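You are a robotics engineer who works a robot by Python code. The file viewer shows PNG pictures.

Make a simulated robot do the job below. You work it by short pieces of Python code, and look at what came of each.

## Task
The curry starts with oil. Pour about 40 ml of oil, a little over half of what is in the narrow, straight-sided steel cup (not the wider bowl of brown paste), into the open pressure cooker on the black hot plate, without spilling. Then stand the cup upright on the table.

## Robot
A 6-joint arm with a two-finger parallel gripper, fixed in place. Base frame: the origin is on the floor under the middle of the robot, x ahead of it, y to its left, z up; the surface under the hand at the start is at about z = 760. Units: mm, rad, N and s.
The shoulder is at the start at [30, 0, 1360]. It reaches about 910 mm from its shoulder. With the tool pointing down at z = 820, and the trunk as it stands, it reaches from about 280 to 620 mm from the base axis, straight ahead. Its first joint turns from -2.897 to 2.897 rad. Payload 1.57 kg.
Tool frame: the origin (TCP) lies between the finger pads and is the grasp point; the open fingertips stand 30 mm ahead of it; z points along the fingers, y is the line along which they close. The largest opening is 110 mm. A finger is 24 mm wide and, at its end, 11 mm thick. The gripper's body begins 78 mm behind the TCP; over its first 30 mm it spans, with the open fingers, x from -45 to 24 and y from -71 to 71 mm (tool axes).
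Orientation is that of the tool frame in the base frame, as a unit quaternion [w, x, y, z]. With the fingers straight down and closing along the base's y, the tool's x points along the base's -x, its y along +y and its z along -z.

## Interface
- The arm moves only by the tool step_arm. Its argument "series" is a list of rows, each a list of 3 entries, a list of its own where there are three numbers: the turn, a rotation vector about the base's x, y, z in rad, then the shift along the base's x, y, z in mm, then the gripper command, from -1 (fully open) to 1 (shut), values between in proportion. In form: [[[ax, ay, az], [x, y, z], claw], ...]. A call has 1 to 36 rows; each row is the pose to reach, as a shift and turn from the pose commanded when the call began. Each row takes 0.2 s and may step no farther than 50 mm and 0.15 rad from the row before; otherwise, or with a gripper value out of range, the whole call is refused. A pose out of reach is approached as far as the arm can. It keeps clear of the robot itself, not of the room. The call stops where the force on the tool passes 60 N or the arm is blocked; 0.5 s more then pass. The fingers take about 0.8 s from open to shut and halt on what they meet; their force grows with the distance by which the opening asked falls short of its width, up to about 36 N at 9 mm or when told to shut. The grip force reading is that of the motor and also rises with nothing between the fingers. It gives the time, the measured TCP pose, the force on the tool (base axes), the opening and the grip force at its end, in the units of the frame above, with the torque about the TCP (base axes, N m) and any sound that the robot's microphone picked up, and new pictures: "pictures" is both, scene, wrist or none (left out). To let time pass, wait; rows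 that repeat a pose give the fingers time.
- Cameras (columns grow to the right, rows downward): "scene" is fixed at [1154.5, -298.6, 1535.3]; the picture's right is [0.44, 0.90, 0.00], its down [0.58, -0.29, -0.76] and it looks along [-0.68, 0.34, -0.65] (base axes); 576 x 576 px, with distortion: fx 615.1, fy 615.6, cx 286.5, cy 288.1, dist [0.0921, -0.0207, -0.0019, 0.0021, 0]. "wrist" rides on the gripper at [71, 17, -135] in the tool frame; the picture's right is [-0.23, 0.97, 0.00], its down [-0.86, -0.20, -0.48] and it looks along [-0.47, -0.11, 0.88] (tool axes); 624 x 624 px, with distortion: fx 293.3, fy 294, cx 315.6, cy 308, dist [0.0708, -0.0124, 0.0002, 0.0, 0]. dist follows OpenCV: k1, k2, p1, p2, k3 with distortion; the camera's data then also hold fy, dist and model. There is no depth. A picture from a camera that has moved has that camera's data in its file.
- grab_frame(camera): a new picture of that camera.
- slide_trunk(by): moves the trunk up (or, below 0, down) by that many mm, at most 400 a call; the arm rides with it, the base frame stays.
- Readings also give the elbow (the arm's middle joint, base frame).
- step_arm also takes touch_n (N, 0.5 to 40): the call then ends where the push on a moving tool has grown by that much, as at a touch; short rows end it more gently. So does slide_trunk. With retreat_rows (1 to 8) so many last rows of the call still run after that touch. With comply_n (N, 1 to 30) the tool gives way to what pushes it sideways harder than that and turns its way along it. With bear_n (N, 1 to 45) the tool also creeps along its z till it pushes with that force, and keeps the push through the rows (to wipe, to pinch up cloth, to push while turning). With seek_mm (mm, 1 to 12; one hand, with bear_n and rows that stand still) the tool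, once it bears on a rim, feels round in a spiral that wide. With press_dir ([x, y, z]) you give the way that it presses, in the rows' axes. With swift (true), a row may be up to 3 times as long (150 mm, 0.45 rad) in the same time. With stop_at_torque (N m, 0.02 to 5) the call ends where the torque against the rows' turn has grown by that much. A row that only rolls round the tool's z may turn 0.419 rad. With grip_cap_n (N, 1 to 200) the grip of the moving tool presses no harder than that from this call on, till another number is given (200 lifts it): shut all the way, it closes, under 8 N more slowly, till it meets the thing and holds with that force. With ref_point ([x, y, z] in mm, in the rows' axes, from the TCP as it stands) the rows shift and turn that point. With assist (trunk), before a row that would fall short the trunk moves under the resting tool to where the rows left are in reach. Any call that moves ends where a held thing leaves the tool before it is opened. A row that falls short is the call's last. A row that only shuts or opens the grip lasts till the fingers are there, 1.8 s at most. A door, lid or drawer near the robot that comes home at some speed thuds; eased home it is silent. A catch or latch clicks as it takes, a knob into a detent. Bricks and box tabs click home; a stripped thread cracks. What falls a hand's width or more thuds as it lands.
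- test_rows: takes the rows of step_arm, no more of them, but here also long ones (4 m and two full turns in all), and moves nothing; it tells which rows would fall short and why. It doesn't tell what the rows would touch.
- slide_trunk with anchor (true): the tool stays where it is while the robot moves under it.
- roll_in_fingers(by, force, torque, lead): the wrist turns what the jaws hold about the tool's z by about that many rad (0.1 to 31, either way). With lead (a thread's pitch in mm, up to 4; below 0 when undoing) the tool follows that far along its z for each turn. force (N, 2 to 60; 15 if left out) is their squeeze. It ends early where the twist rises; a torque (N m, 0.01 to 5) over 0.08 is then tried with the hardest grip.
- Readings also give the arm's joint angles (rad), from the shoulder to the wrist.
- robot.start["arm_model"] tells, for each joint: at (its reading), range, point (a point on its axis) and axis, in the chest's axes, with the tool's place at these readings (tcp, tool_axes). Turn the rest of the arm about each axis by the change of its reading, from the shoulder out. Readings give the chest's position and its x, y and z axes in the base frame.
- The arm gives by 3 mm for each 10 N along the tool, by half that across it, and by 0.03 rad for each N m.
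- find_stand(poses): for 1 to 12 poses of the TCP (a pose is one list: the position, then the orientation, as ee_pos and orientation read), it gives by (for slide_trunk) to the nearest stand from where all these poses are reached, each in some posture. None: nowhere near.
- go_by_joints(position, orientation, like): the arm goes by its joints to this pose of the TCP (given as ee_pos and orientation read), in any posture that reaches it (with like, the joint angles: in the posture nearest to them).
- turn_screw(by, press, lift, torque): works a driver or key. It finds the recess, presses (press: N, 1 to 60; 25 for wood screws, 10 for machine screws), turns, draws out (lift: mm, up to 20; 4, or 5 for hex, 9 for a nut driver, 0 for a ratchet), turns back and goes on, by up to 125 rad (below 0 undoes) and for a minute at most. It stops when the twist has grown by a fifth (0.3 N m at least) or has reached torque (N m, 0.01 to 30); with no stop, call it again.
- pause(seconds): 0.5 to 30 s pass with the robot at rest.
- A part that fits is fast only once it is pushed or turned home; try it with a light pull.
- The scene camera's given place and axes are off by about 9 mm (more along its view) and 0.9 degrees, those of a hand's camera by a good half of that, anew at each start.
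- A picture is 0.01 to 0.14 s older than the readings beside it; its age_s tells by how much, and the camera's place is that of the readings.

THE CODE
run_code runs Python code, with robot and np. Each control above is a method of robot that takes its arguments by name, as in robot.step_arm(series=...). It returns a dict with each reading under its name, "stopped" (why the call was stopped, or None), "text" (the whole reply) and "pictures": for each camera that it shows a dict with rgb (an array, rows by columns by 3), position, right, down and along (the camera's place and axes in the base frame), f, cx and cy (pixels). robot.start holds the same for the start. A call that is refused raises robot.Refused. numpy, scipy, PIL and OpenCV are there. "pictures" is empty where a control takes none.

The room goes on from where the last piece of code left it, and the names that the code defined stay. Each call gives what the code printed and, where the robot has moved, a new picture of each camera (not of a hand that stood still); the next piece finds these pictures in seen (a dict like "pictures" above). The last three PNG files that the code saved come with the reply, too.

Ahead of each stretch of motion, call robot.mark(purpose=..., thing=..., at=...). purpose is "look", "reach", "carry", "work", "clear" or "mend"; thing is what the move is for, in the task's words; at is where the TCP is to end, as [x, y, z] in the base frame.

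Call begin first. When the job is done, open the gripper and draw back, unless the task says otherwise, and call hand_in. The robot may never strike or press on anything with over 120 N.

Request:
begin()

```text
The code runs in /workdir/runs/start0.
clock: 0.0
ee_pos: [540.1, -51.5, 1291.0]
orientation: [0.001, 0.0, 1.0, 0.001]
wrist_force: [0.4, 0.7, -0.6]
ft_torque: [0.05, 0.02, 0.02]
grip_width: 109.9
grip_force: 0.1
joint angles: [0.103, 0.548, 0.0, 1.457, -0.377, 1.34, -0.482]
elbow: [235.7, -17.3, 1635.1]
trunk travel left (down, up): [-353.0, 237.0]
chest position: [-0.0, 0.7, 1360.1]
chest axes: [[1.0, 0.0004, 0.0], [-0.0004, 1.0, 0.0], [0.0, 0.0, 1.0]]
at 0 s; pictures: scene, wrist
```

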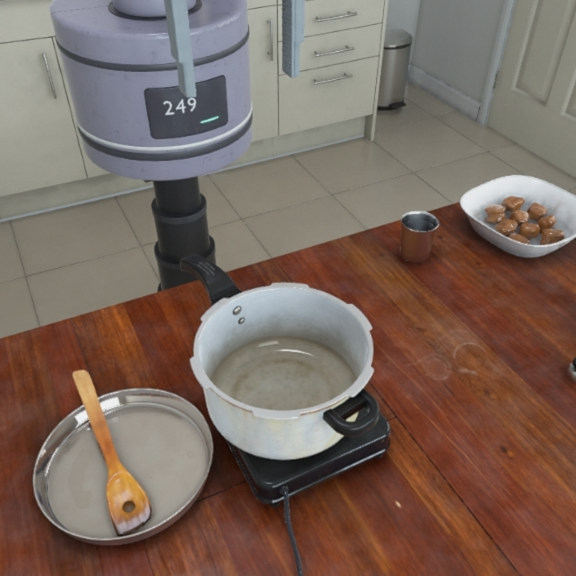

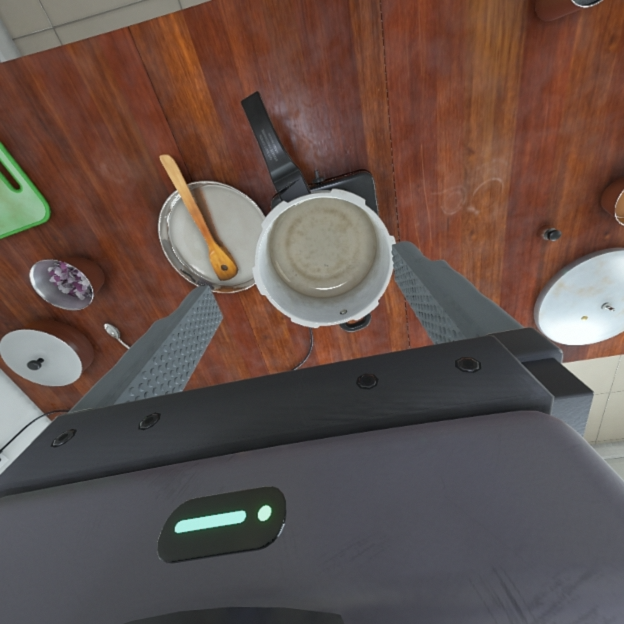

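```python
import cv2
from PIL import Image
s=robot.start
print(s.keys())
print(s['arm_model'])
for k,v in s['pictures'].items():
    print(k,{a:b for a,b in v.items() if a!='rgb'})
sc=s['pictures']['scene']; wr=s['pictures']['wrist']
def crop(p,box,k,name):
    im=Image.fromarray(np.asarray(p['rgb']).astype('uint8')).crop(box)
    im=im.resize((im.width*k,im.height*k),Image.BICUBIC); im.save(name)
crop(sc,(380,190,460,280),10,'a.png')
crop(wr,(510,0,624,60),8,'b.png')
crop(sc,(160,230,420,520),4,'c.png')
```

```text
dict_keys(['stopped', 'text', 'clock', 'ee_pos', 'orientation', 'wrist_force', 'ft_torque', 'grip_width', 'grip_force', 'joint angles', 'elbow', 'trunk travel left (down, up)', 'chest position', 'chest axes', 'pictures', 'arm_model'])
{'at': [0.10315, 0.54734, 0.0, 1.45787, -0.37769, 1.34094, -0.48119], 'range': [[-2.86234, 2.86234], [-1.46608, 2.05949], [0.0, 0.0], [0.03491, 2.56563], [-2.86234, 2.86234], [-2.86234, 2.86234], [-3.00197, 3.00197]], 'point': [[30.0, 0.0, -161.9], [30.0, 0.0, 0.0], [83.3, -5.5, 87.9], [238.7, -21.6, 274.1], [345.4, -32.6, 264.5], [539.8, -52.7, 173.8], [539.8, -52.8, 103.8]], 'axis': [[0.0, 0.0, -1.0], [0.1029, 0.9947, 0.0], [0.0, 0.0, 0.0], [0.1029, 0.9947, 0.0], [0.9023, -0.0934, -0.421], [0.4004, 0.7678, -0.5002], [0.0, -0.0001, -1.0]], 'slides': [False, False, False, False, False, False, False], 'tcp': [539.8, -52.8, -69.2], 'tool_axes': [[-1.0, -0.0004, 0.0], [-0.0004, 1.0, -0.0001], [0.0, -0.0001, -1.0]]}
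scene {'position': array([1154.5, -298.6, 1535.3]), 'right': array([0.4425, 0.8967, 0.    ]), 'down': array([ 0.5805, -0.2865, -0.7622]), 'along': array([-0.6835,  0.3373, -0.6473]), 'f': 615.1, 'cx': 286.5, 'cy': 288.1, 'fy': 615.6, 'dist': array([ 0.0921, -0.0207, -0.0019,  0.0021,  0.    ]), 'model': 'radial', 'age_s': 0.099}
wrist {'position': array([ 468.5,  -37.2, 1426.6]), 'right': array([0.2283, 0.9735, 0.    ]), 'down': array([ 0.8554, -0.2007,  0.4777]), 'along': array([ 0.465 , -0.109 , -0.8786]), 'f': 293.3, 'cx': 315.6, 'cy': 308.0, 'fy': 294.0, 'dist': array([ 0.0708, -0.0124,  0.0002,  0.    ,  0.    ]), 'model': 'radial', 'age_s': 0.105}
at 0 s; pictures: a.png, b.png, c.png
```

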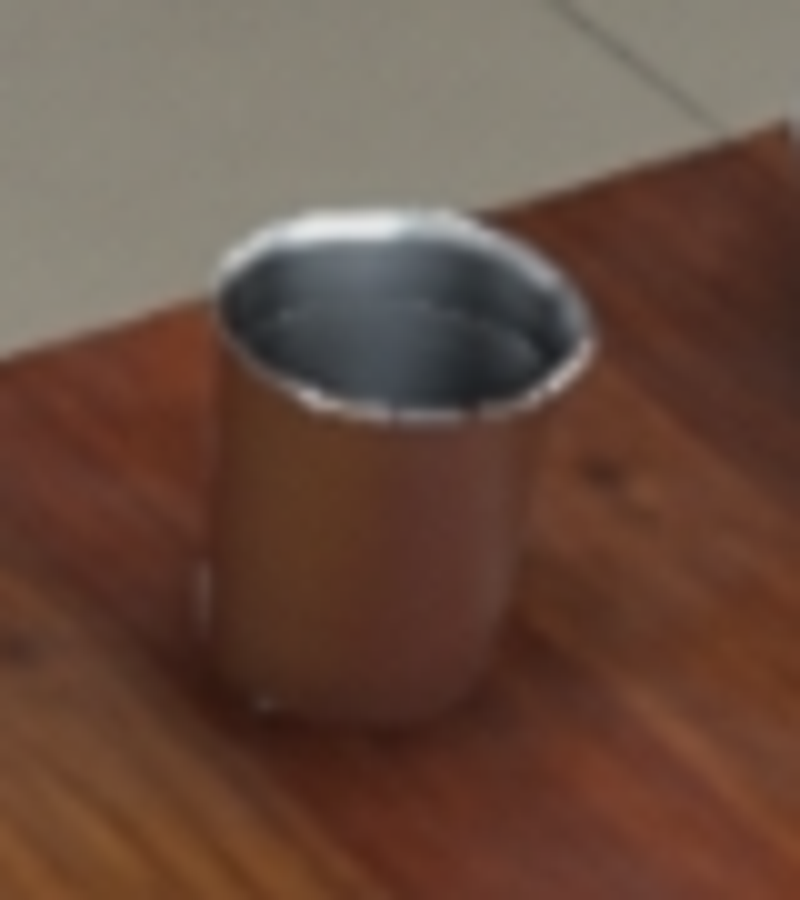

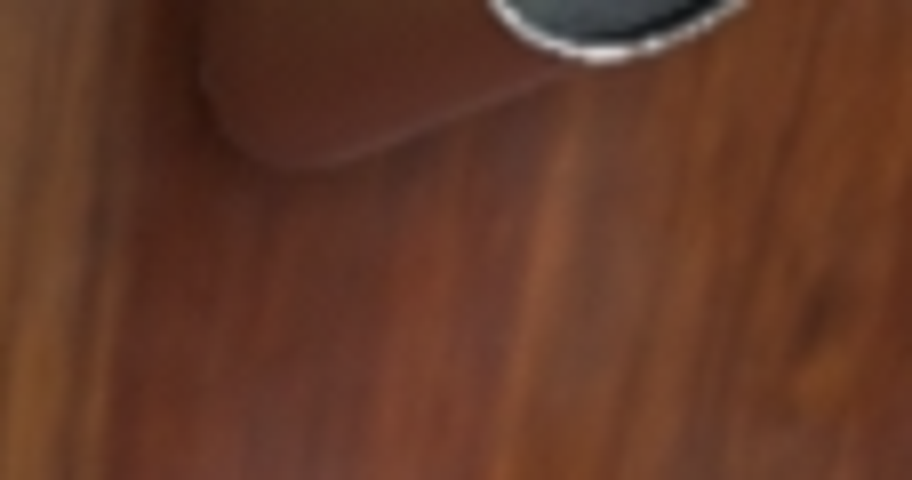

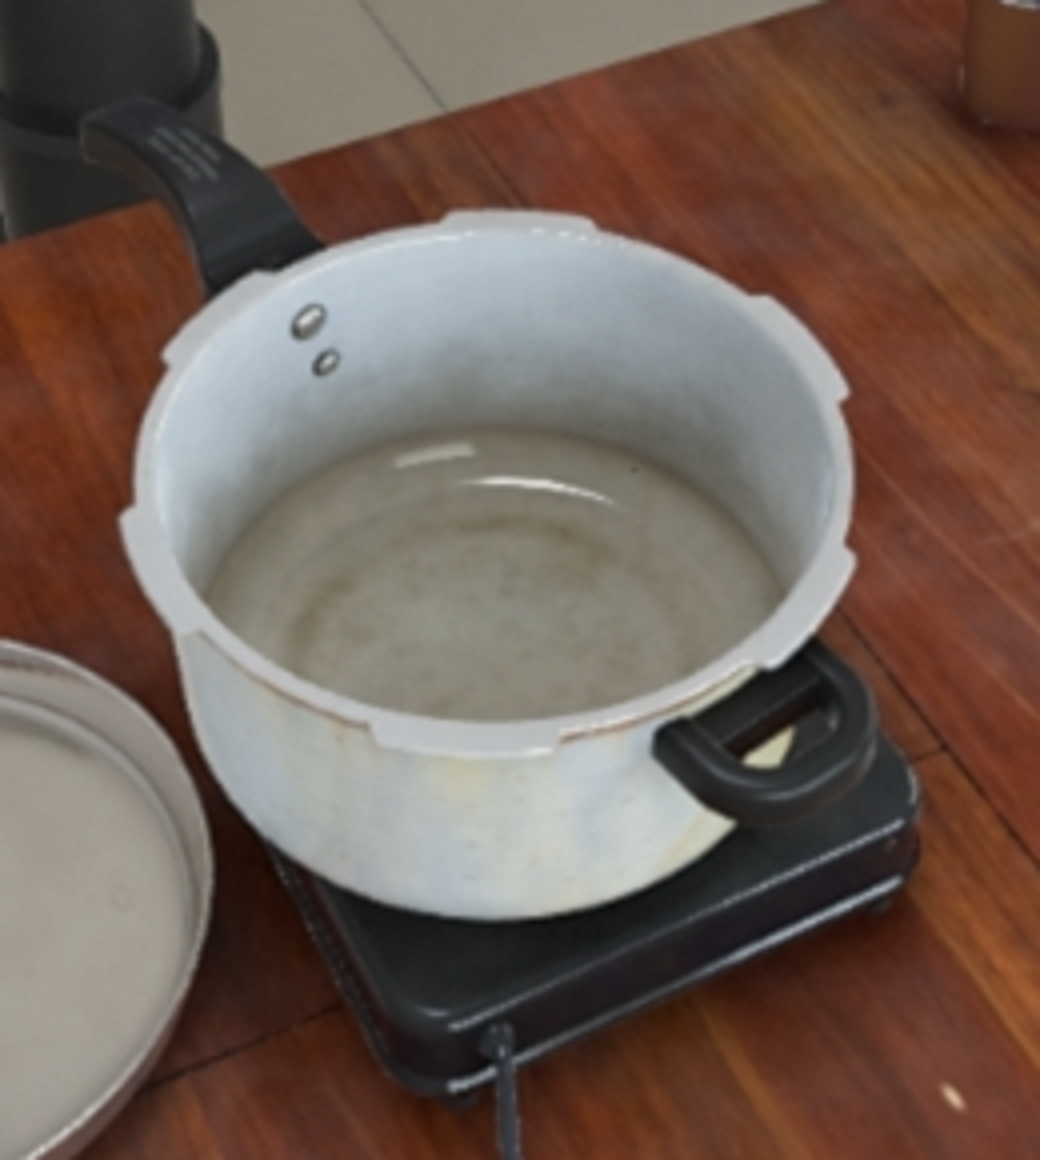

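```python
from scipy.optimize import least_squares
from scipy.spatial.transform import Rotation as Rot
def K(p): return np.array([[p['f'],0,p['cx']],[0,p['fy'],p['cy']],[0,0,1.]])
def Rc(p): return np.array([p['right'],p['down'],p['along']])
def ray(p,uv):
    uv=np.atleast_2d(np.array(uv,float))
    n=cv2.undistortPoints(uv.reshape(-1,1,2),K(p),np.array(p['dist'])).reshape(-1,2)
    d=np.c_[n,np.ones(len(n))]@Rc(p)
    return d/np.linalg.norm(d,axis=1)[:,None]
def onz(p,uv,z):
    d=ray(p,uv); t=(z-p['position'][2])/d[:,2]
    return p['position']+d*t[:,None]
def proj(p,P):
    P=np.atleast_2d(np.array(P,float))
    c=(P-p['position'])@Rc(p).T
    uv,_=cv2.projectPoints(c,np.zeros(3),np.zeros(3),K(p),np.array(p['dist']))
    return uv.reshape(-1,2)
def tri(*obs):
    A=np.zeros((3,3));b=np.zeros(3)
    for p,uv in obs:
        d=ray(p,uv)[0];M=np.eye(3)-np.outer(d,d);A+=M;b+=M@p['position']
    X=np.linalg.solve(A,b)
    return X,[np.linalg.norm(np.cross(X-p['position'],ray(p,uv)[0])) for p,uv in obs]
def circ(P):
    A=np.c_[2*P[:,:2],np.ones(len(P))];x=np.linalg.lstsq(A,(P[:,:2]**2).sum(1),rcond=None)[0]
    r=np.sqrt(x[2]+x[0]**2+x[1]**2)
    return x[:2],r,np.std(np.linalg.norm(P[:,:2]-x[:2],axis=1))
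def un(pts,box,k): return (np.array(pts,float)+.5)/k-.5+np.array(box[:2])
cuprim=un([(215,290),(250,240),(320,213),(400,210),(480,225),(560,275),(595,340),(560,392),(480,417),(400,420),(310,402),(245,355)],(380,190),10)
cupbot=un([(205,640),(230,690),(290,722),(370,733),(440,715),(495,665)],(380,190),10)
for z in (800,820,830,840,850): print(z,circ(onz(sc,cuprim,z)))
print('bot',circ(onz(sc,cupbot,760)))
ck=un([(157,480),(185,370),(280,280),(400,238),(520,230),(650,255),(770,330),(835,450),(810,570),(700,675),(560,718),(420,715),(280,665),(190,580)],(160,230),4)
for z in (880,900,920,940,960): print(z,circ(onz(sc,ck,z)))
crop(wr,(220,80,420,350),4,'a.png')
crop(wr,(0,0,624,624),2,'b.png')
crop(sc,(0,0,576,576),2,'c.png')
```

```text
800 (array([306.56588558, 432.3193106 ]), np.float64(39.29649980820568), np.float64(0.675403458860043))
820 (array([329.62950898, 412.4384644 ]), np.float64(38.22764356426723), np.float64(0.6570326317456715))
830 (array([341.16132068, 402.4980413 ]), np.float64(37.69321544230442), np.float64(0.647847218188487))
840 (array([352.69313238, 392.5576182 ]), np.float64(37.15878732033556), np.float64(0.6386618046312973))
850 (array([364.22494408, 382.61719509]), np.float64(36.6243591983735), np.float64(0.6294763910741142))
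bot (array([355.41331961, 390.33435414]), np.float64(29.378702024295798), np.float64(0.7380608915751868))
880 (array([571.23805172, -15.80732959]), np.float64(126.75543961629054), np.float64(0.9051621233675178))
900 (array([589.03942355, -24.43826719]), np.float64(122.88681640184384), np.float64(0.877536238336397))
920 (array([606.84079539, -33.06920479]), np.float64(119.01819318758919), np.float64(0.8499103532929773))
940 (array([624.64216723, -41.70014239]), np.float64(115.14956997332374), np.float64(0.8222844682504667))
960 (array([642.44353907, -50.33107998]), np.float64(111.28094675904916), np.float64(0.7946585832083884))
at 0 s; pictures: a.png, b.png, c.png
```

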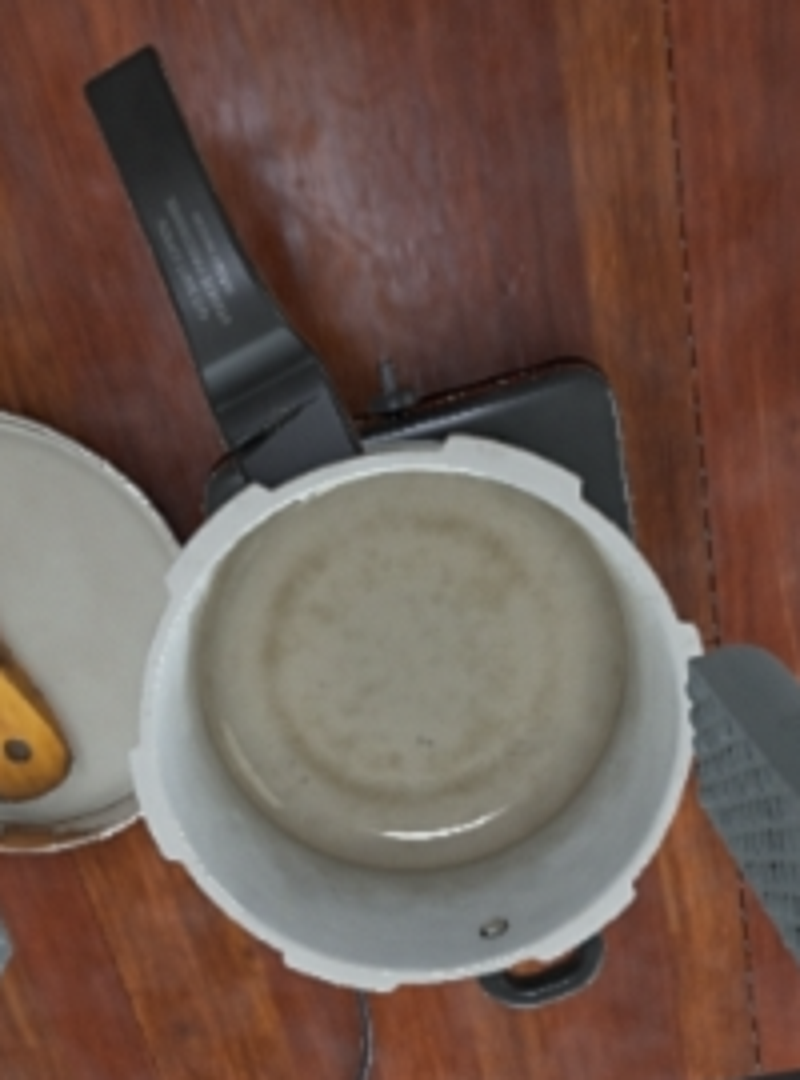

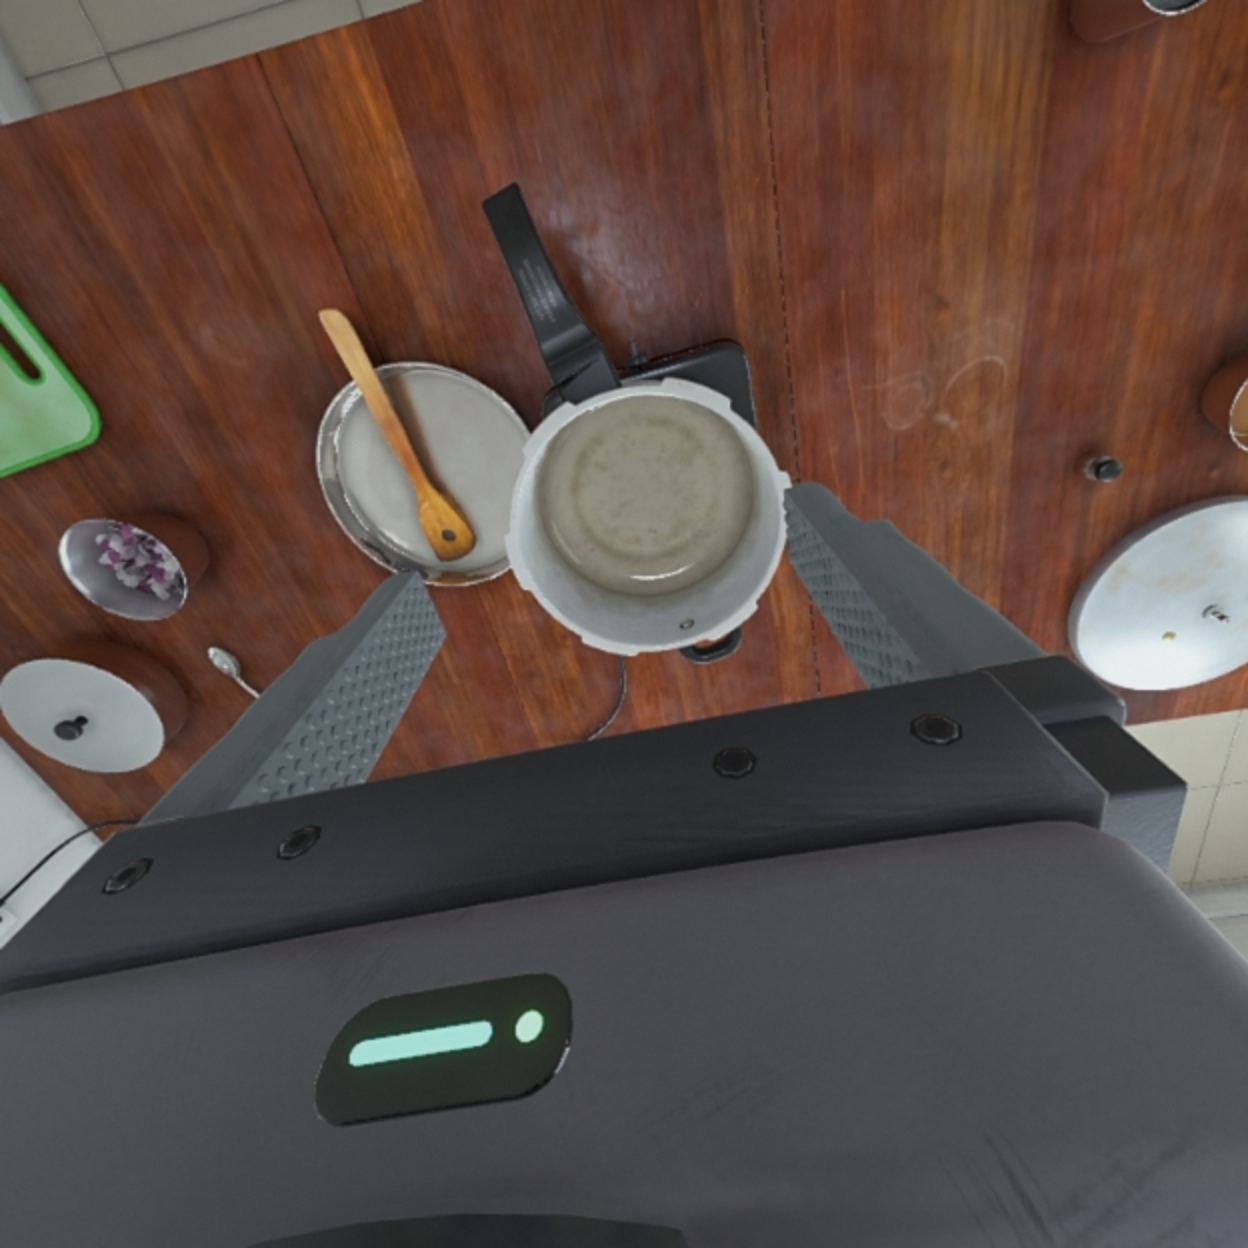

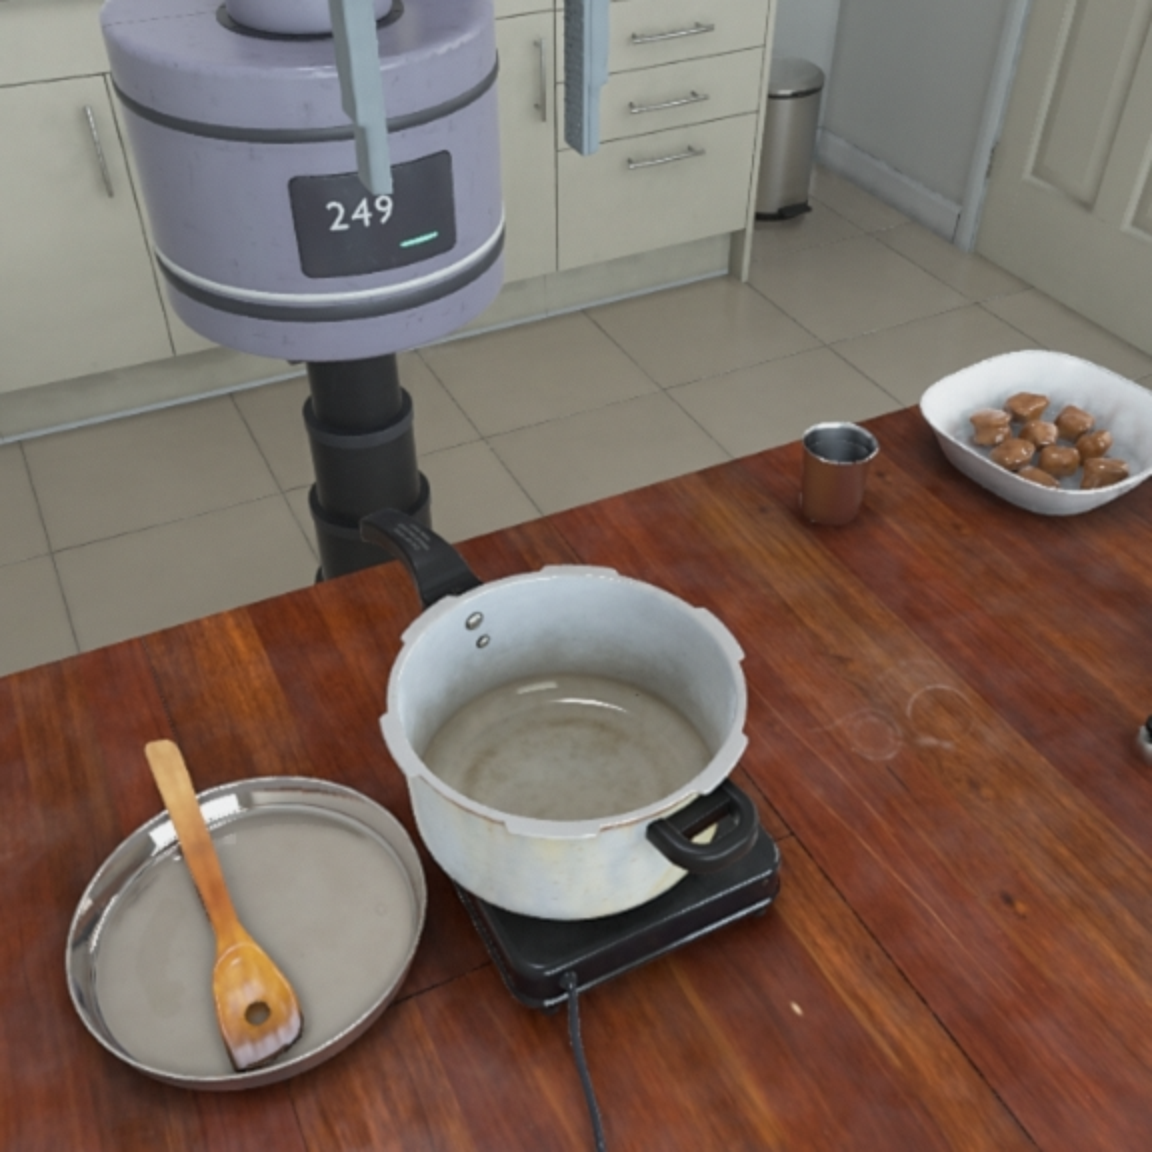

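```python
ckw=un([(155,720),(175,620),(230,545),(320,490),(410,472),(510,485),(600,540),(660,620),(678,710),(655,820),(590,905),(500,955),(400,970),(300,945),(210,875),(165,790)],(220,80),4)
for z in (900,920,940,960): print(z,circ(onz(wr,ckw,z)),circ(onz(sc,ck,z)))
u2=lambda p:un([p],(0,0),2)[0]
for n,a,b in [('hole',(258,1013),(449,536)),('spat end',(160,743),(329,312)),('ring1',(875,733),(905,403)),('ring2',(941,713),(978,390))]:
    print(n,tri((sc,u2(a)),(wr,u2(b))))
print('handle tip',tri((sc,un([(82,122)],(160,230),4)),(wr,un([(86,88)],(220,80),4))))
print('handle tip',tri((sc,un([(140,95)],(160,230),4)),(wr,un([(153,45)],(220,80),4))))
print('lug',tri((sc,un([(448,211)],(160,230),4)),(wr,un([(450,435)],(220,80),4))))
print('lug',tri((sc,un([(590,219)],(160,230),4)),(wr,un([(582,478)],(220,80),4))))
print('lug',tri((sc,un([(770,296)],(160,230),4)),(wr,un([(695,625)],(220,80),4))))
print('lug',tri((sc,un([(120,518)],(160,230),4)),(wr,un([(131,750)],(220,80),4))))
print('table edge',onz(sc,[u2((0,678)),u2((560,512)),u2((910,405))],760),onz(wr,[u2((0,125)),u2((420,0))],760))
print('dish',onz(sc,[u2((921,402)),u2((1040,350)),u2((1060,492)),u2((960,455))],820))
print('cup wr', onz(wr,un([(490,0),(540,48),(600,63),(680,42),(745,2)],(510,0),8),842))
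print('cup wr bot', onz(wr,un([(200,30),(205,90),(250,155),(300,172)],(510,0),8),760))
print('others',onz(wr,[u2((1103,468)),u2((1210,400)),u2((1075,620))],770))
```

```text
900 (array([663.80082015, -67.43096822]), np.float64(122.7980362321507), np.float64(0.4958077299296835)) (array([589.03942355, -24.43826719]), np.float64(122.88681640184384), np.float64(0.877536238336397))
920 (array([656.38339439, -66.28281143]), np.float64(118.13422931106527), np.float64(0.4769772046760827)) (array([606.84079539, -33.06920479]), np.float64(119.01819318758919), np.float64(0.8499103532929773))
940 (array([648.96596864, -65.13465464]), np.float64(113.47042238998026), np.float64(0.45814667942248305)) (array([624.64216723, -41.70014239]), np.float64(115.14956997332374), np.float64(0.8222844682504667))
960 (array([641.54854288, -63.98649785]), np.float64(108.80661546889611), np.float64(0.4393161541688902)) (array([642.44353907, -50.33107998]), np.float64(111.28094675904916), np.float64(0.7946585832083884))
hole (array([ 661.18547669, -294.87115312,  778.7244675 ]), [np.float64(5.101382849176642), np.float64(5.1013828491766295)])
spat end (array([ 427.76895867, -302.54130026,  815.97149025]), [np.float64(4.899994467742847), np.float64(4.899994467742986)])
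ring1 (array([637.63346078, 225.38942912, 771.00896347]), [np.float64(8.456830688227692), np.float64(8.456830688227635)])
ring2 (array([642.09004884, 294.11447607, 768.71084131]), [np.float64(4.948143730861555), np.float64(4.948143730861386)])
handle tip (array([ 402.5001838 , -116.35773947,  951.61604226]), [np.float64(4.799646799717984), np.float64(4.799646799717996)])
handle tip (array([397.12194403, -91.09292771, 952.44381404]), [np.float64(5.1493025608085095), np.float64(5.149302560808471)])
lug (array([528.40259484, -20.35230205, 963.93376328]), [np.float64(6.02250221498501), np.float64(6.022502214985059)])
lug (array([554.3231488 ,  24.38877379, 962.36018671]), [np.float64(5.907331780568958), np.float64(5.907331780568969)])
lug (array([619.23117368,  60.47871283, 961.89208167]), [np.float64(6.511273113250357), np.float64(6.511273113250307)])
lug (array([ 616.54394189, -175.35502434,  961.76236881]), [np.float64(4.802504807575596), np.float64(4.802504807575688)])
table edge [[ 237.00922252 -405.20178317  760.        ]
 [ 236.74660529  138.67899214  760.        ]
 [ 233.90503814  587.23804068  760.        ]] [[ 241.96323416 -530.46252685  760.        ]
 [ 242.79044605 -156.4848449   760.        ]]
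dish [[305.66257475 532.57460622 820.        ]
 [279.18700957 716.16818409 820.        ]
 [493.6854761  548.19857336 820.        ]
 [401.99811019 504.97785147 820.        ]]
cup wr [[389.35888272 341.48797632 842.        ]
 [397.85210557 350.83464778 842.        ]
 [402.47771356 361.02252112 842.        ]
 [403.16673239 373.45137127 842.        ]
 [400.66609275 382.79495364 842.        ]]
cup wr bot [[368.25862466 341.41408272 760.        ]
 [377.44080082 343.62417016 760.        ]
 [389.60701237 353.59628208 760.        ]
 [394.78929548 363.51335379 760.        ]]
others [[754.7387121  419.06531344 770.        ]
 [707.18613904 508.32061402 770.        ]
 [945.74899654 413.45789223 770.        ]]
at 0 s; pictures: none, as the robot has not moved
```

```python
am=s['arm_model']; at=np.array(am['at']); AX=np.array(am['axis']); PT=np.array(am['point']); RG=np.array(am['range'])
J=[0,1,3,4,5,6]
def fk(q,h=1360.1,links=False):
    R=np.eye(3);t=np.zeros(3);L=[]
    for i in J:
        L.append(R@PT[i]+t+[0,0.7,h])
        Ri=Rot.from_rotvec(AX[i]/np.linalg.norm(AX[i])*(q[i]-at[i])).as_matrix()
        t=R@(PT[i]-Ri@PT[i])+t;R=R@Ri
    p=R@np.array(am['tcp'])+t+[0,0.7,h];Rt=R@np.array(am['tool_axes']).T
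    return (p,Rt,np.array(L)) if links else (p,Rt)
def ik(p,R,q0,h=1360.1):
    def f(x):
        q=np.zeros(7);q[J]=x;a,b=fk(q,h)
        return np.r_[(a-p)/300,Rot.from_matrix(b@R.T).as_rotvec()]
    r=least_squares(f,np.array(q0)[J],method='lm');q=np.zeros(7);q[J]=r.x
    return q,np.linalg.norm(r.fun)
def Rtool(head,pitch):
    h,p=np.radians([head,pitch])
    z=np.array([np.cos(h)*np.cos(p),np.sin(h)*np.cos(p),-np.sin(p)])
    x=np.array([np.cos(h)*np.sin(p),np.sin(h)*np.sin(p),np.cos(p)])
    return np.c_[x,np.cross(z,x),z]
def q2R(q): return Rot.from_quat([q[1],q[2],q[3],q[0]]).as_matrix()
def R2q(R): x=Rot.from_matrix(R).as_quat(); return [x[3],x[0],x[1],x[2]]
np.set_printoptions(precision=2,suppress=True,linewidth=160)
def seg(p0,R0,p1,R1,n):
    w=Rot.from_matrix(R1@R0.T).as_rotvec()
    return [(np.array(p0)+(np.array(p1)-p0)*t,Rot.from_rotvec(w*t).as_matrix()@R0) for t in np.arange(1,n+1)/n]
def track(path,q,h=1360.1):
    Q=[];E=[]
    for p,R in path:
        q,e=ik(p,R,q,h);Q.append(q);E.append(e)
    return np.array(Q),np.array(E)
rng=np.random.default_rng(0)
def allik(p,R,h=1360.1):
    out=[]
    for k in range(30):
        q0=rng.uniform(RG[:,0],RG[:,1]);q0[0]=-np.arctan2(p[1],p[0]);q0[1]=1;q0[3]=1.3
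        q,e=ik(np.array(p,float),R,q0,h);q=(q+np.pi)%(2*np.pi)-np.pi
        if e<1e-4 and q[3]>0 and abs(q[0])<2 and not any(np.abs(q-o).max()<.01 for o in out): out.append(q)
    return out
for hd in (-30,0,20,47,80):
    print('grasp',hd)
    for q in allik([362,382,805],Rtool(hd,30)): print('   ',q)
for hd in (-90,-60,-30,30):
  for pt in (30,70,108):
    print('pour',hd,pt,allik([600,-20,1010],Rtool(hd,pt)))
```

```text
grasp -30
grasp 0
    [-1.26  1.83  0.    1.17  1.67 -1.19 -2.97]
    [-1.26  1.83  0.    1.17 -2.13  1.19 -0.48]
grasp 20
    [-1.16  1.8   0.    1.41  1.14 -1.3  -2.72]
    [-1.16  1.8   0.    1.42 -2.72  1.3  -0.3 ]
grasp 47
    [-0.88  1.81  0.    1.54  2.76  1.49 -0.42]
    [-0.88  1.81  0.    1.54  0.49 -1.49 -2.7 ]
grasp 80
    [-0.53  1.81  0.    1.4  -0.48 -1.28 -2.84]
    [-0.53  1.81  0.    1.4   1.95  1.28 -0.41]
pour -90 30 [array([-0.32,  1.58,  0.  ,  0.73, -1.51,  1.72, -1.31]), array([-0.32,  1.59,  0.  ,  0.73,  2.69, -1.72,  2.89])]
pour -90 70 [array([-0.11,  1.21,  0.  ,  1.2 , -0.74,  0.97, -1.38]), array([-0.11,  1.21,  0.  ,  1.2 ,  2.92, -0.97,  2.28])]
pour -90 108 [array([ 0.17,  1.21,  0.  ,  1.17,  0.15,  1.  , -2.29]), array([ 0.17,  1.21,  0.  ,  1.17, -2.46, -1.  ,  1.38])]
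pour -60 30 [array([-0.33,  1.31,  0.  ,  1.45,  1.94, -1.2 ,  3.03]), array([-0.33,  1.31,  0.  ,  1.45, -1.86,  1.2 , -0.77])]
pour -60 70 [array([-0.1 ,  1.11,  0.  ,  1.44, -0.81,  0.63, -1.6 ]), array([-0.1 ,  1.11,  0.  ,  1.44,  2.65, -0.63,  1.86])]
pour -60 108 [array([ 0.14,  1.33,  0.  ,  0.91, -2.5 , -1.32,  1.13]), array([ 0.14,  1.33,  0.  ,  0.91, -0.1 ,  1.32, -2.75])]
pour -30 30 [array([-0.21,  1.22,  0.  ,  1.84,  1.09, -1.16, -2.89]), array([-0.21,  1.22,  0.  ,  1.84, -2.69,  1.16, -0.38])]
pour -30 70 [array([-0.04,  1.05,  0.  ,  1.6 , -0.84,  0.31, -1.94]), array([-0.04,  1.05,  0.  ,  1.6 ,  2.46, -0.31,  1.36])]
pour -30 108 [array([ 0.09,  1.44,  0.  ,  0.65, -2.53, -1.6 ,  0.86]), array([ 0.09,  1.44,  0.  ,  0.65, -0.34,  1.59,  3.05])]
pour 30 30 [array([ 0.31,  1.23,  0.  ,  1.8 ,  1.94,  1.14, -0.21]), array([ 0.31,  1.23,  0.  ,  1.8 , -0.58, -1.14, -2.73])]
pour 30 70 [array([ 0.12,  1.05,  0.  ,  1.58, -2.29, -0.35, -1.27]), array([0.12, 1.05, 0.  , 1.58, 0.67, 0.35, 1.7 ])]
pour 30 108 [array([-0.03,  1.43,  0.  ,  0.68, -2.83, -1.56,  0.02]), array([-0.03,  1.43,  0.  ,  0.68, -0.61,  1.56,  2.24])]
at 0 s; pictures: none, as the robot has not moved
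```

```python
cmd=[np.array(s['ee_pos'],float),q2R(s['orientation'])]
def rows_of(poses,g):
    gs=g if hasattr(g,'__len__') else [g]*len(poses)
    out=[];prev=np.zeros(3)
    for (p,R),gg in zip(poses,gs):
        w=Rot.from_matrix(R@cmd[1].T).as_rotvec();n=np.linalg.norm(w)
        if n>1e-6:
            w2=w*(1-2*np.pi/n)
            if np.linalg.norm(w2-prev)<np.linalg.norm(w-prev): w=w2
        prev=w
        out.append([w.tolist(),(np.array(p)-cmd[0]).tolist(),float(gg)])
    return out
def resample(path,vmax=42,wmax=.13,n=None,ramp=.25):
    P=np.array([p for p,R in path]);Rs=[R for p,R in path]
    d=[0]+[max(np.linalg.norm(P[i+1]-P[i])/vmax,Rot.from_matrix(Rs[i+1]@Rs[i].T).magnitude()/wmax) for i in range(len(P)-1)]
    c=np.cumsum(d)
    if n is None: n=int(np.ceil(c[-1]/(1-ramp)))
    t=(np.arange(n)+.5)/n;v=np.minimum(1,np.minimum(t,1-t)/ramp);u=np.cumsum(v)/v.sum()*c[-1]
    out=[]
    for x in u:
        i=min(max(np.searchsorted(c,x)-1,0),len(c)-2);f=(x-c[i])/max(c[i+1]-c[i],1e-9)
        out.append((P[i]+f*(P[i+1]-P[i]),Rot.from_rotvec(f*Rot.from_matrix(Rs[i+1]@Rs[i].T).as_rotvec()).as_matrix()@Rs[i]))
    return out
def go(poses,g,**kw):
    global last
    r=robot.step_arm(series=rows_of(poses,g),**kw);last=r
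    if r['stopped']: cmd[0]=np.array(r['ee_pos'],float);cmd[1]=q2R(r['orientation'])
    else: cmd[0]=np.array(poses[-1][0],float);cmd[1]=poses[-1][1]
    return r
Rg=Rtool(10,30);G=np.array([362,382,805.])
pre=G-Rg[:,2]*105+[0,0,25]
q0=np.array(s['joint angles']);q0,_=ik(cmd[0],cmd[1],q0)
q1,e=ik(pre,Rg,[-1.26,1.7,0,1.4,-2.3,1.2,-.4]);print(pre,q1,e)
path=[]
for t in np.linspace(0,1,80):
    p,R=fk(q0+(q1-q0)*t);path.append((p,R))
ps=resample(path,wmax=.14,ramp=.2);print(len(ps))
Q,E=track(ps,q0)
for (p,R),q in list(zip(ps,Q))[::3]: print(p,R[:,2],q,fk(q,links=True)[2][4])
print(robot.test_rows(series=rows_of(ps,-1))['text'])
```

```text
[272.45 366.21 882.5 ] [-1.46  1.57  0.    1.72 -2.29  1.29 -0.19] 1.033127309666955e-15
31
[ 539.68  -50.09 1288.82] [-0. -0. -1.] [ 0.1   0.55  0.    1.46 -0.38  1.34 -0.48] [ 540.43  -49.06 1531.82]
[ 533.12  -29.64 1257.68] [-0.07 -0.1  -0.99] [ 0.01  0.61  0.    1.47 -0.48  1.34 -0.46] [ 549.83   -5.81 1498.93]
[ 518.76   10.41 1201.01] [-0.13 -0.32 -0.94] [-0.17  0.72  0.    1.5  -0.7   1.33 -0.43] [ 550.5   87.7 1429.2]
[ 505.14   54.24 1149.68] [-0.07 -0.55 -0.83] [-0.36  0.85  0.    1.54 -0.94  1.32 -0.4 ] [ 521.22  187.45 1352.28]
[ 493.7   102.02 1107.2 ] [ 0.11 -0.7  -0.71] [-0.55  0.98  0.    1.57 -1.18  1.32 -0.36] [ 465.74  270.92 1279.66]
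[ 479.    157.28 1068.07] [ 0.36 -0.72 -0.59] [-0.74  1.1   0.    1.6  -1.41  1.31 -0.33] [ 391.51  332.35 1212.1 ]
[ 453.73  218.89 1027.89] [ 0.61 -0.62 -0.5 ] [-0.93  1.22  0.    1.63 -1.63  1.31 -0.29] [ 306.51  368.63 1150.17]
[411.57 280.94 983.79] [ 0.79 -0.4  -0.45] [-1.11  1.34  0.    1.66 -1.86  1.3  -0.26] [ 218.63  378.93 1094.35]
[349.54 333.93 934.56] [ 0.88 -0.13 -0.45] [-1.29  1.46  0.    1.69 -2.08  1.3  -0.23] [ 135.28  364.43 1045.07]
[293.   360.42 895.83] [ 0.87  0.08 -0.48] [-1.42  1.54  0.    1.71 -2.24  1.29 -0.2 ] [  81.45  340.   1013.65]
[272.45 366.21 882.5 ] [ 0.85  0.15 -0.5 ] [-1.46  1.57  0.    1.72 -2.29  1.29 -0.19] [  65.23  329.6  1004.02]
every row is in reach
at 0 s; pictures: scene, wrist
```

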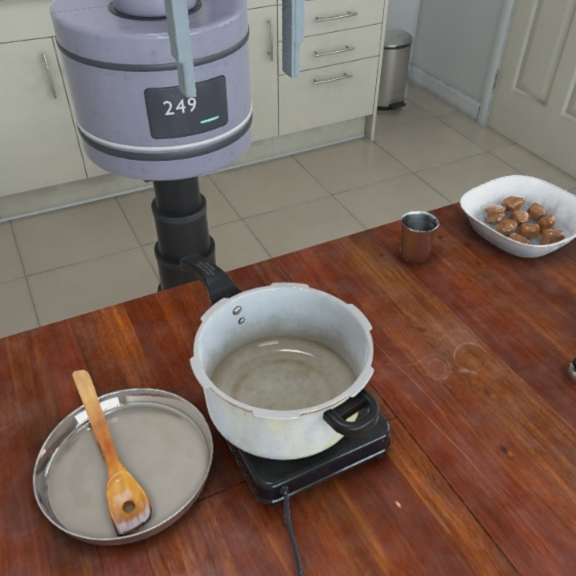

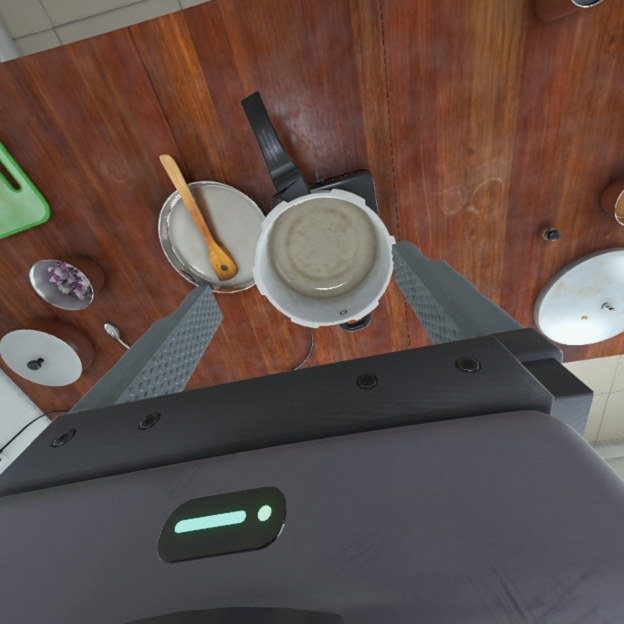

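```python
pre=G-Rg[:,2]*90+[0,0,25]
q1,e=ik(pre,Rg,q1)
path=[fk(q0+(q1-q0)*t) for t in np.linspace(0,1,80)]
ps=resample(path,wmax=.14,ramp=.2);ps[-1]=(pre,Rg)
robot.mark(purpose='reach',thing='steel cup of oil',at=pre.tolist())
r=go(ps,-1);print(r['text'],pre,R2q(Rg))
```

```text
clock: 6.6
ee_pos: [284.0, 368.7, 874.3]
orientation: [-0.043, 0.862, 0.079, 0.499]
wrist_force: [0.0, -0.1, 0.7]
ft_torque: [-0.01, 0.0, -0.02]
grip_width: 109.9
grip_force: 0.1
joint angles: [-1.431, 1.599, 0.0, 1.684, -2.318, 1.293, -0.216]
elbow: [79.5, 340.4, 1315.4]
joints allow a turn about the tool's z of: [3.142, -2.793]
trunk travel left (down, up): [-353.0, 237.0]
chest position: [-0.2, 0.8, 1360.1]
chest axes: [[1.0, 0.0, 0.0001], [0.0, 1.0, -0.0001], [-0.0001, 0.0001, 1.0]] [285.24 368.47 875.  ] [np.float64(-0.04357787137382909), np.float64(0.8627299156628209), np.float64(0.07547908730517333), np.float64(0.4980973490458729)]
at 7 s; pictures: scene, wrist
```

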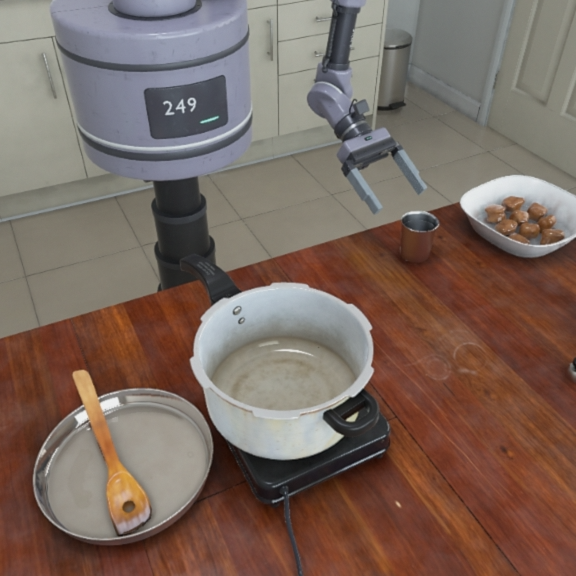

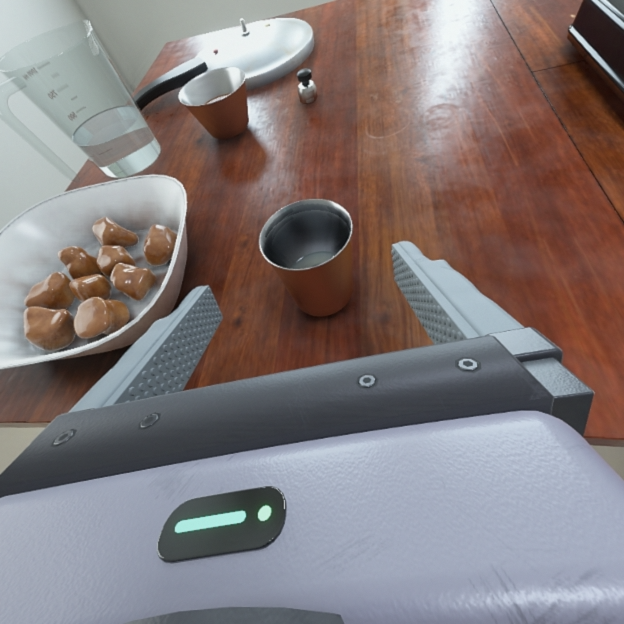

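```python
w1=seen['wrist'];s1=seen['scene'];r1=r
crop(w1,(250,190,370,325),8,'a.png')
crop(s1,(320,120,460,280),7,'b.png')
crop(w1,(160,50,330,150),6,'c.png')
print({a:b for a,b in w1.items() if a!='rgb'})
```

```text
{'position': array([ 205.5,  337.1, 1003.4]), 'right': array([ 0.06, -0.98, -0.19]), 'down': array([-0.86,  0.05, -0.5 ]), 'along': array([ 0.5 ,  0.2 , -0.84]), 'f': 293.3, 'cx': 315.6, 'cy': 308.0, 'fy': 294.0, 'dist': array([ 0.07, -0.01,  0.  ,  0.  ,  0.  ]), 'model': 'radial', 'age_s': 0.107}
at 7 s; pictures: a.png, b.png, c.png
```

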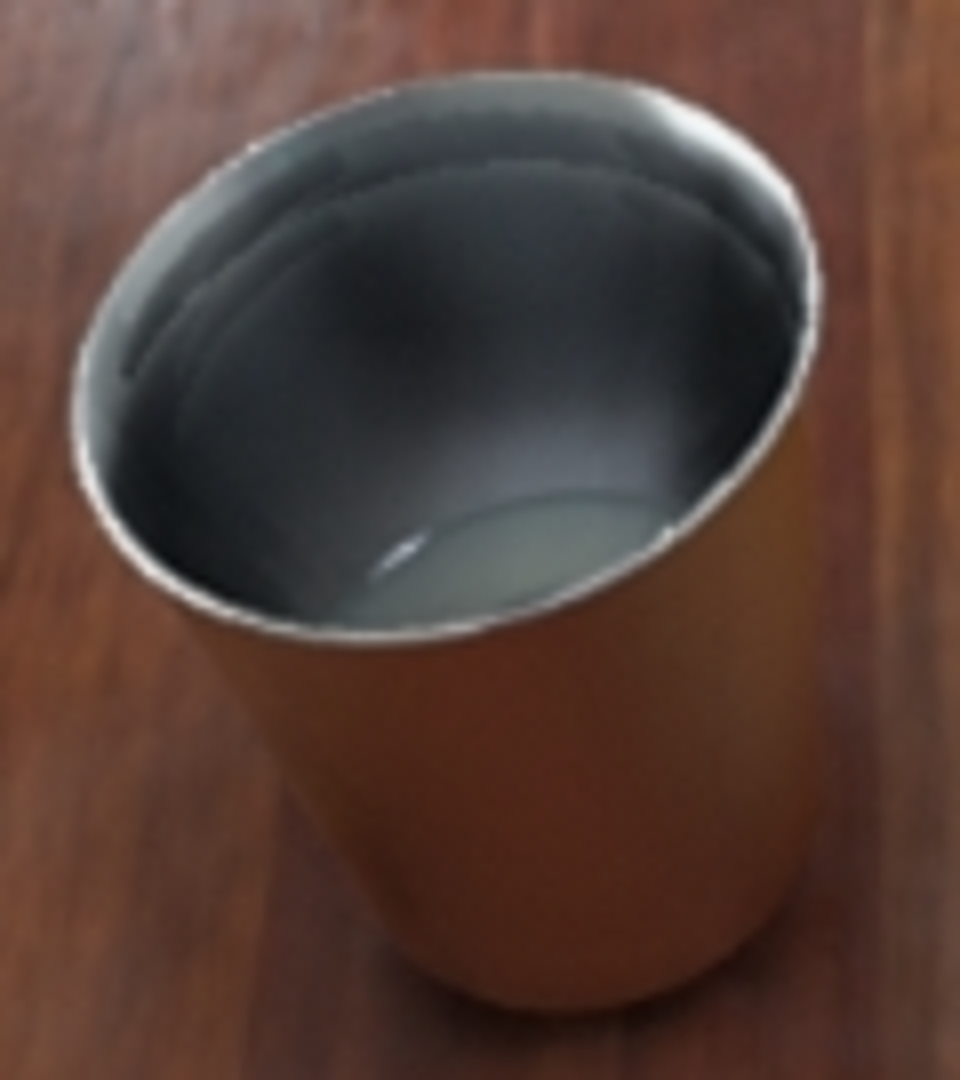

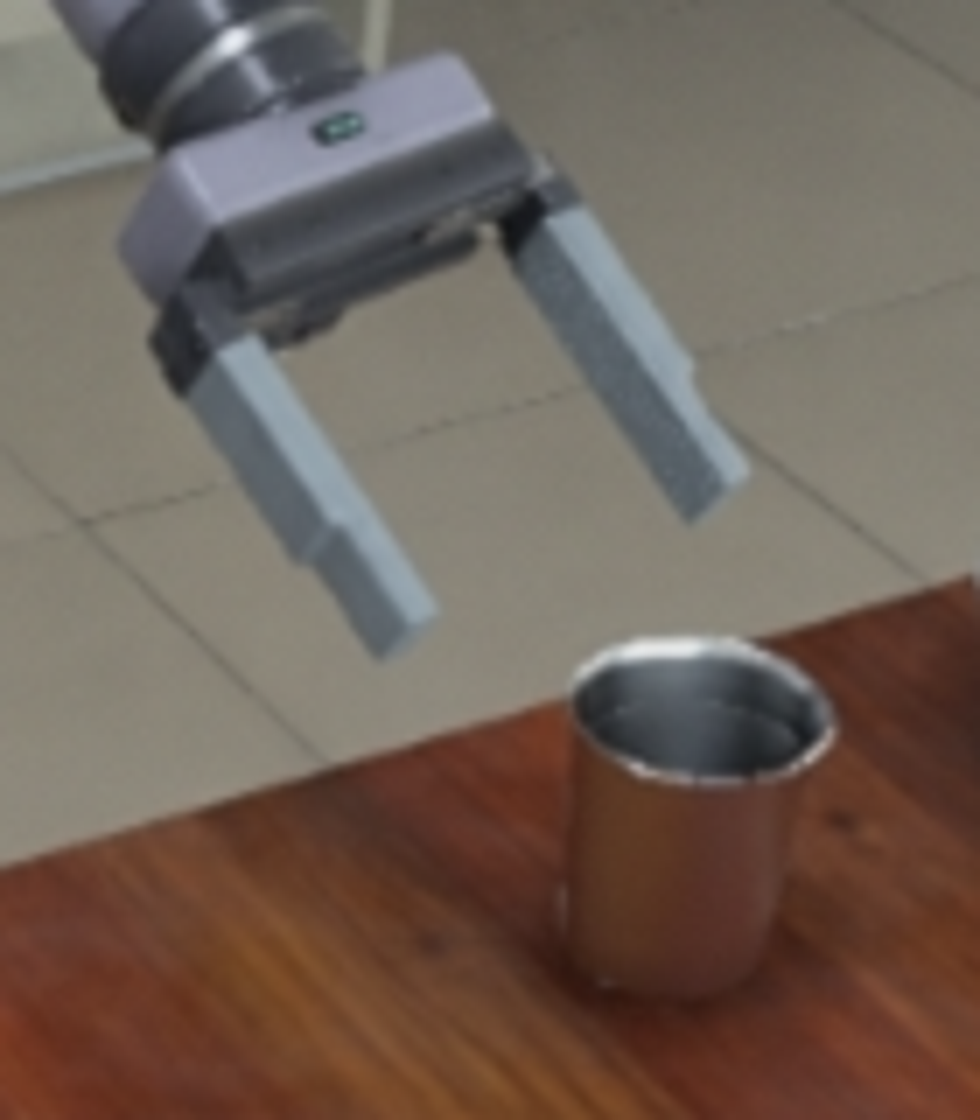

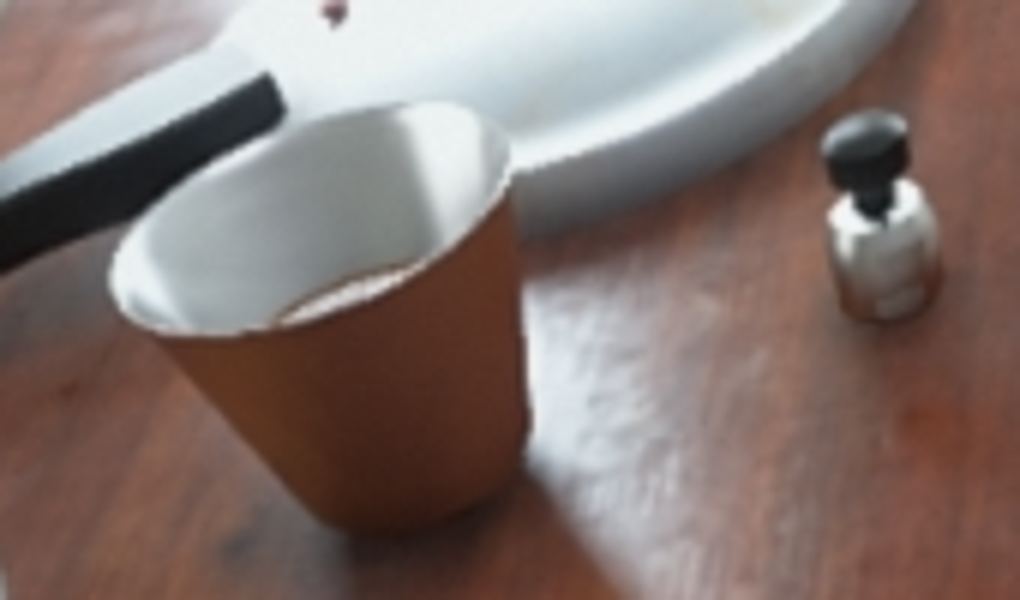

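```python
rim1=un([(71,410),(90,325),(150,235),(250,145),(380,88),(520,70),(650,86),(750,140),(805,205),(824,285),(805,380),(745,480),(660,562),(540,618),(380,646),(260,634),(160,590),(95,510)],(250,190),8)
liq1=un([(365,580),(420,530),(500,498),(580,489),(650,498)],(250,190),8)
bot1=un([(410,955),(480,998),(570,1016),(660,995),(740,945),(795,875)],(250,190),8)
for z in (830,835,840,845,850): print(z,circ(onz(w1,rim1,z)))
print(circ(onz(w1,bot1,762)))
def overlay(p,box,k,name,sets):
    im=np.array(Image.fromarray(np.asarray(p['rgb']).astype('uint8')).crop(box).resize(((box[2]-box[0])*k,(box[3]-box[1])*k),Image.BICUBIC))
    for P,c in sets:
        for u in proj(p,P):
            x=(u-np.array(box[:2])+.5)*k-.5
            if np.abs(x).max()<5000: cv2.circle(im,(int(round(x[0])),int(round(x[1]))),2,c,-1)
    Image.fromarray(im).save(name)
tips=np.array([[x,y,30] for x in(-12,12) for y in(-66,-55,55,66)],float)
def T(r,P): return np.array(P)@q2R(r['orientation']).T+r['ee_pos']
overlay(w1,(170,220,460,350),4,'a.png',[(T(r1,tips),(255,0,0))])
overlay(s1,(320,120,460,280),7,'b.png',[(T(r1,tips),(255,0,0))])
overlay(sc,(160,20,320,120),7,'c.png',[(T(s,tips),(255,0,0))])
```

```text
830 (array([382.81, 391.77]), np.float64(40.05905948297821), np.float64(0.25184838131409765))
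835 (array([377.7, 390.2]), np.float64(38.903953961556226), np.float64(0.24458631726235688))
840 (array([372.59, 388.62]), np.float64(37.748848440134026), np.float64(0.2373242532106273))
845 (array([367.47, 387.04]), np.float64(36.59374291870681), np.float64(0.2300621891588804))
850 (array([362.36, 385.47]), np.float64(35.43863739728148), np.float64(0.2228001251071482))
(array([367.74, 387.4 ]), np.float64(28.25222754586594), np.float64(0.17069544784692006))
at 7 s; pictures: a.png, b.png, c.png
```

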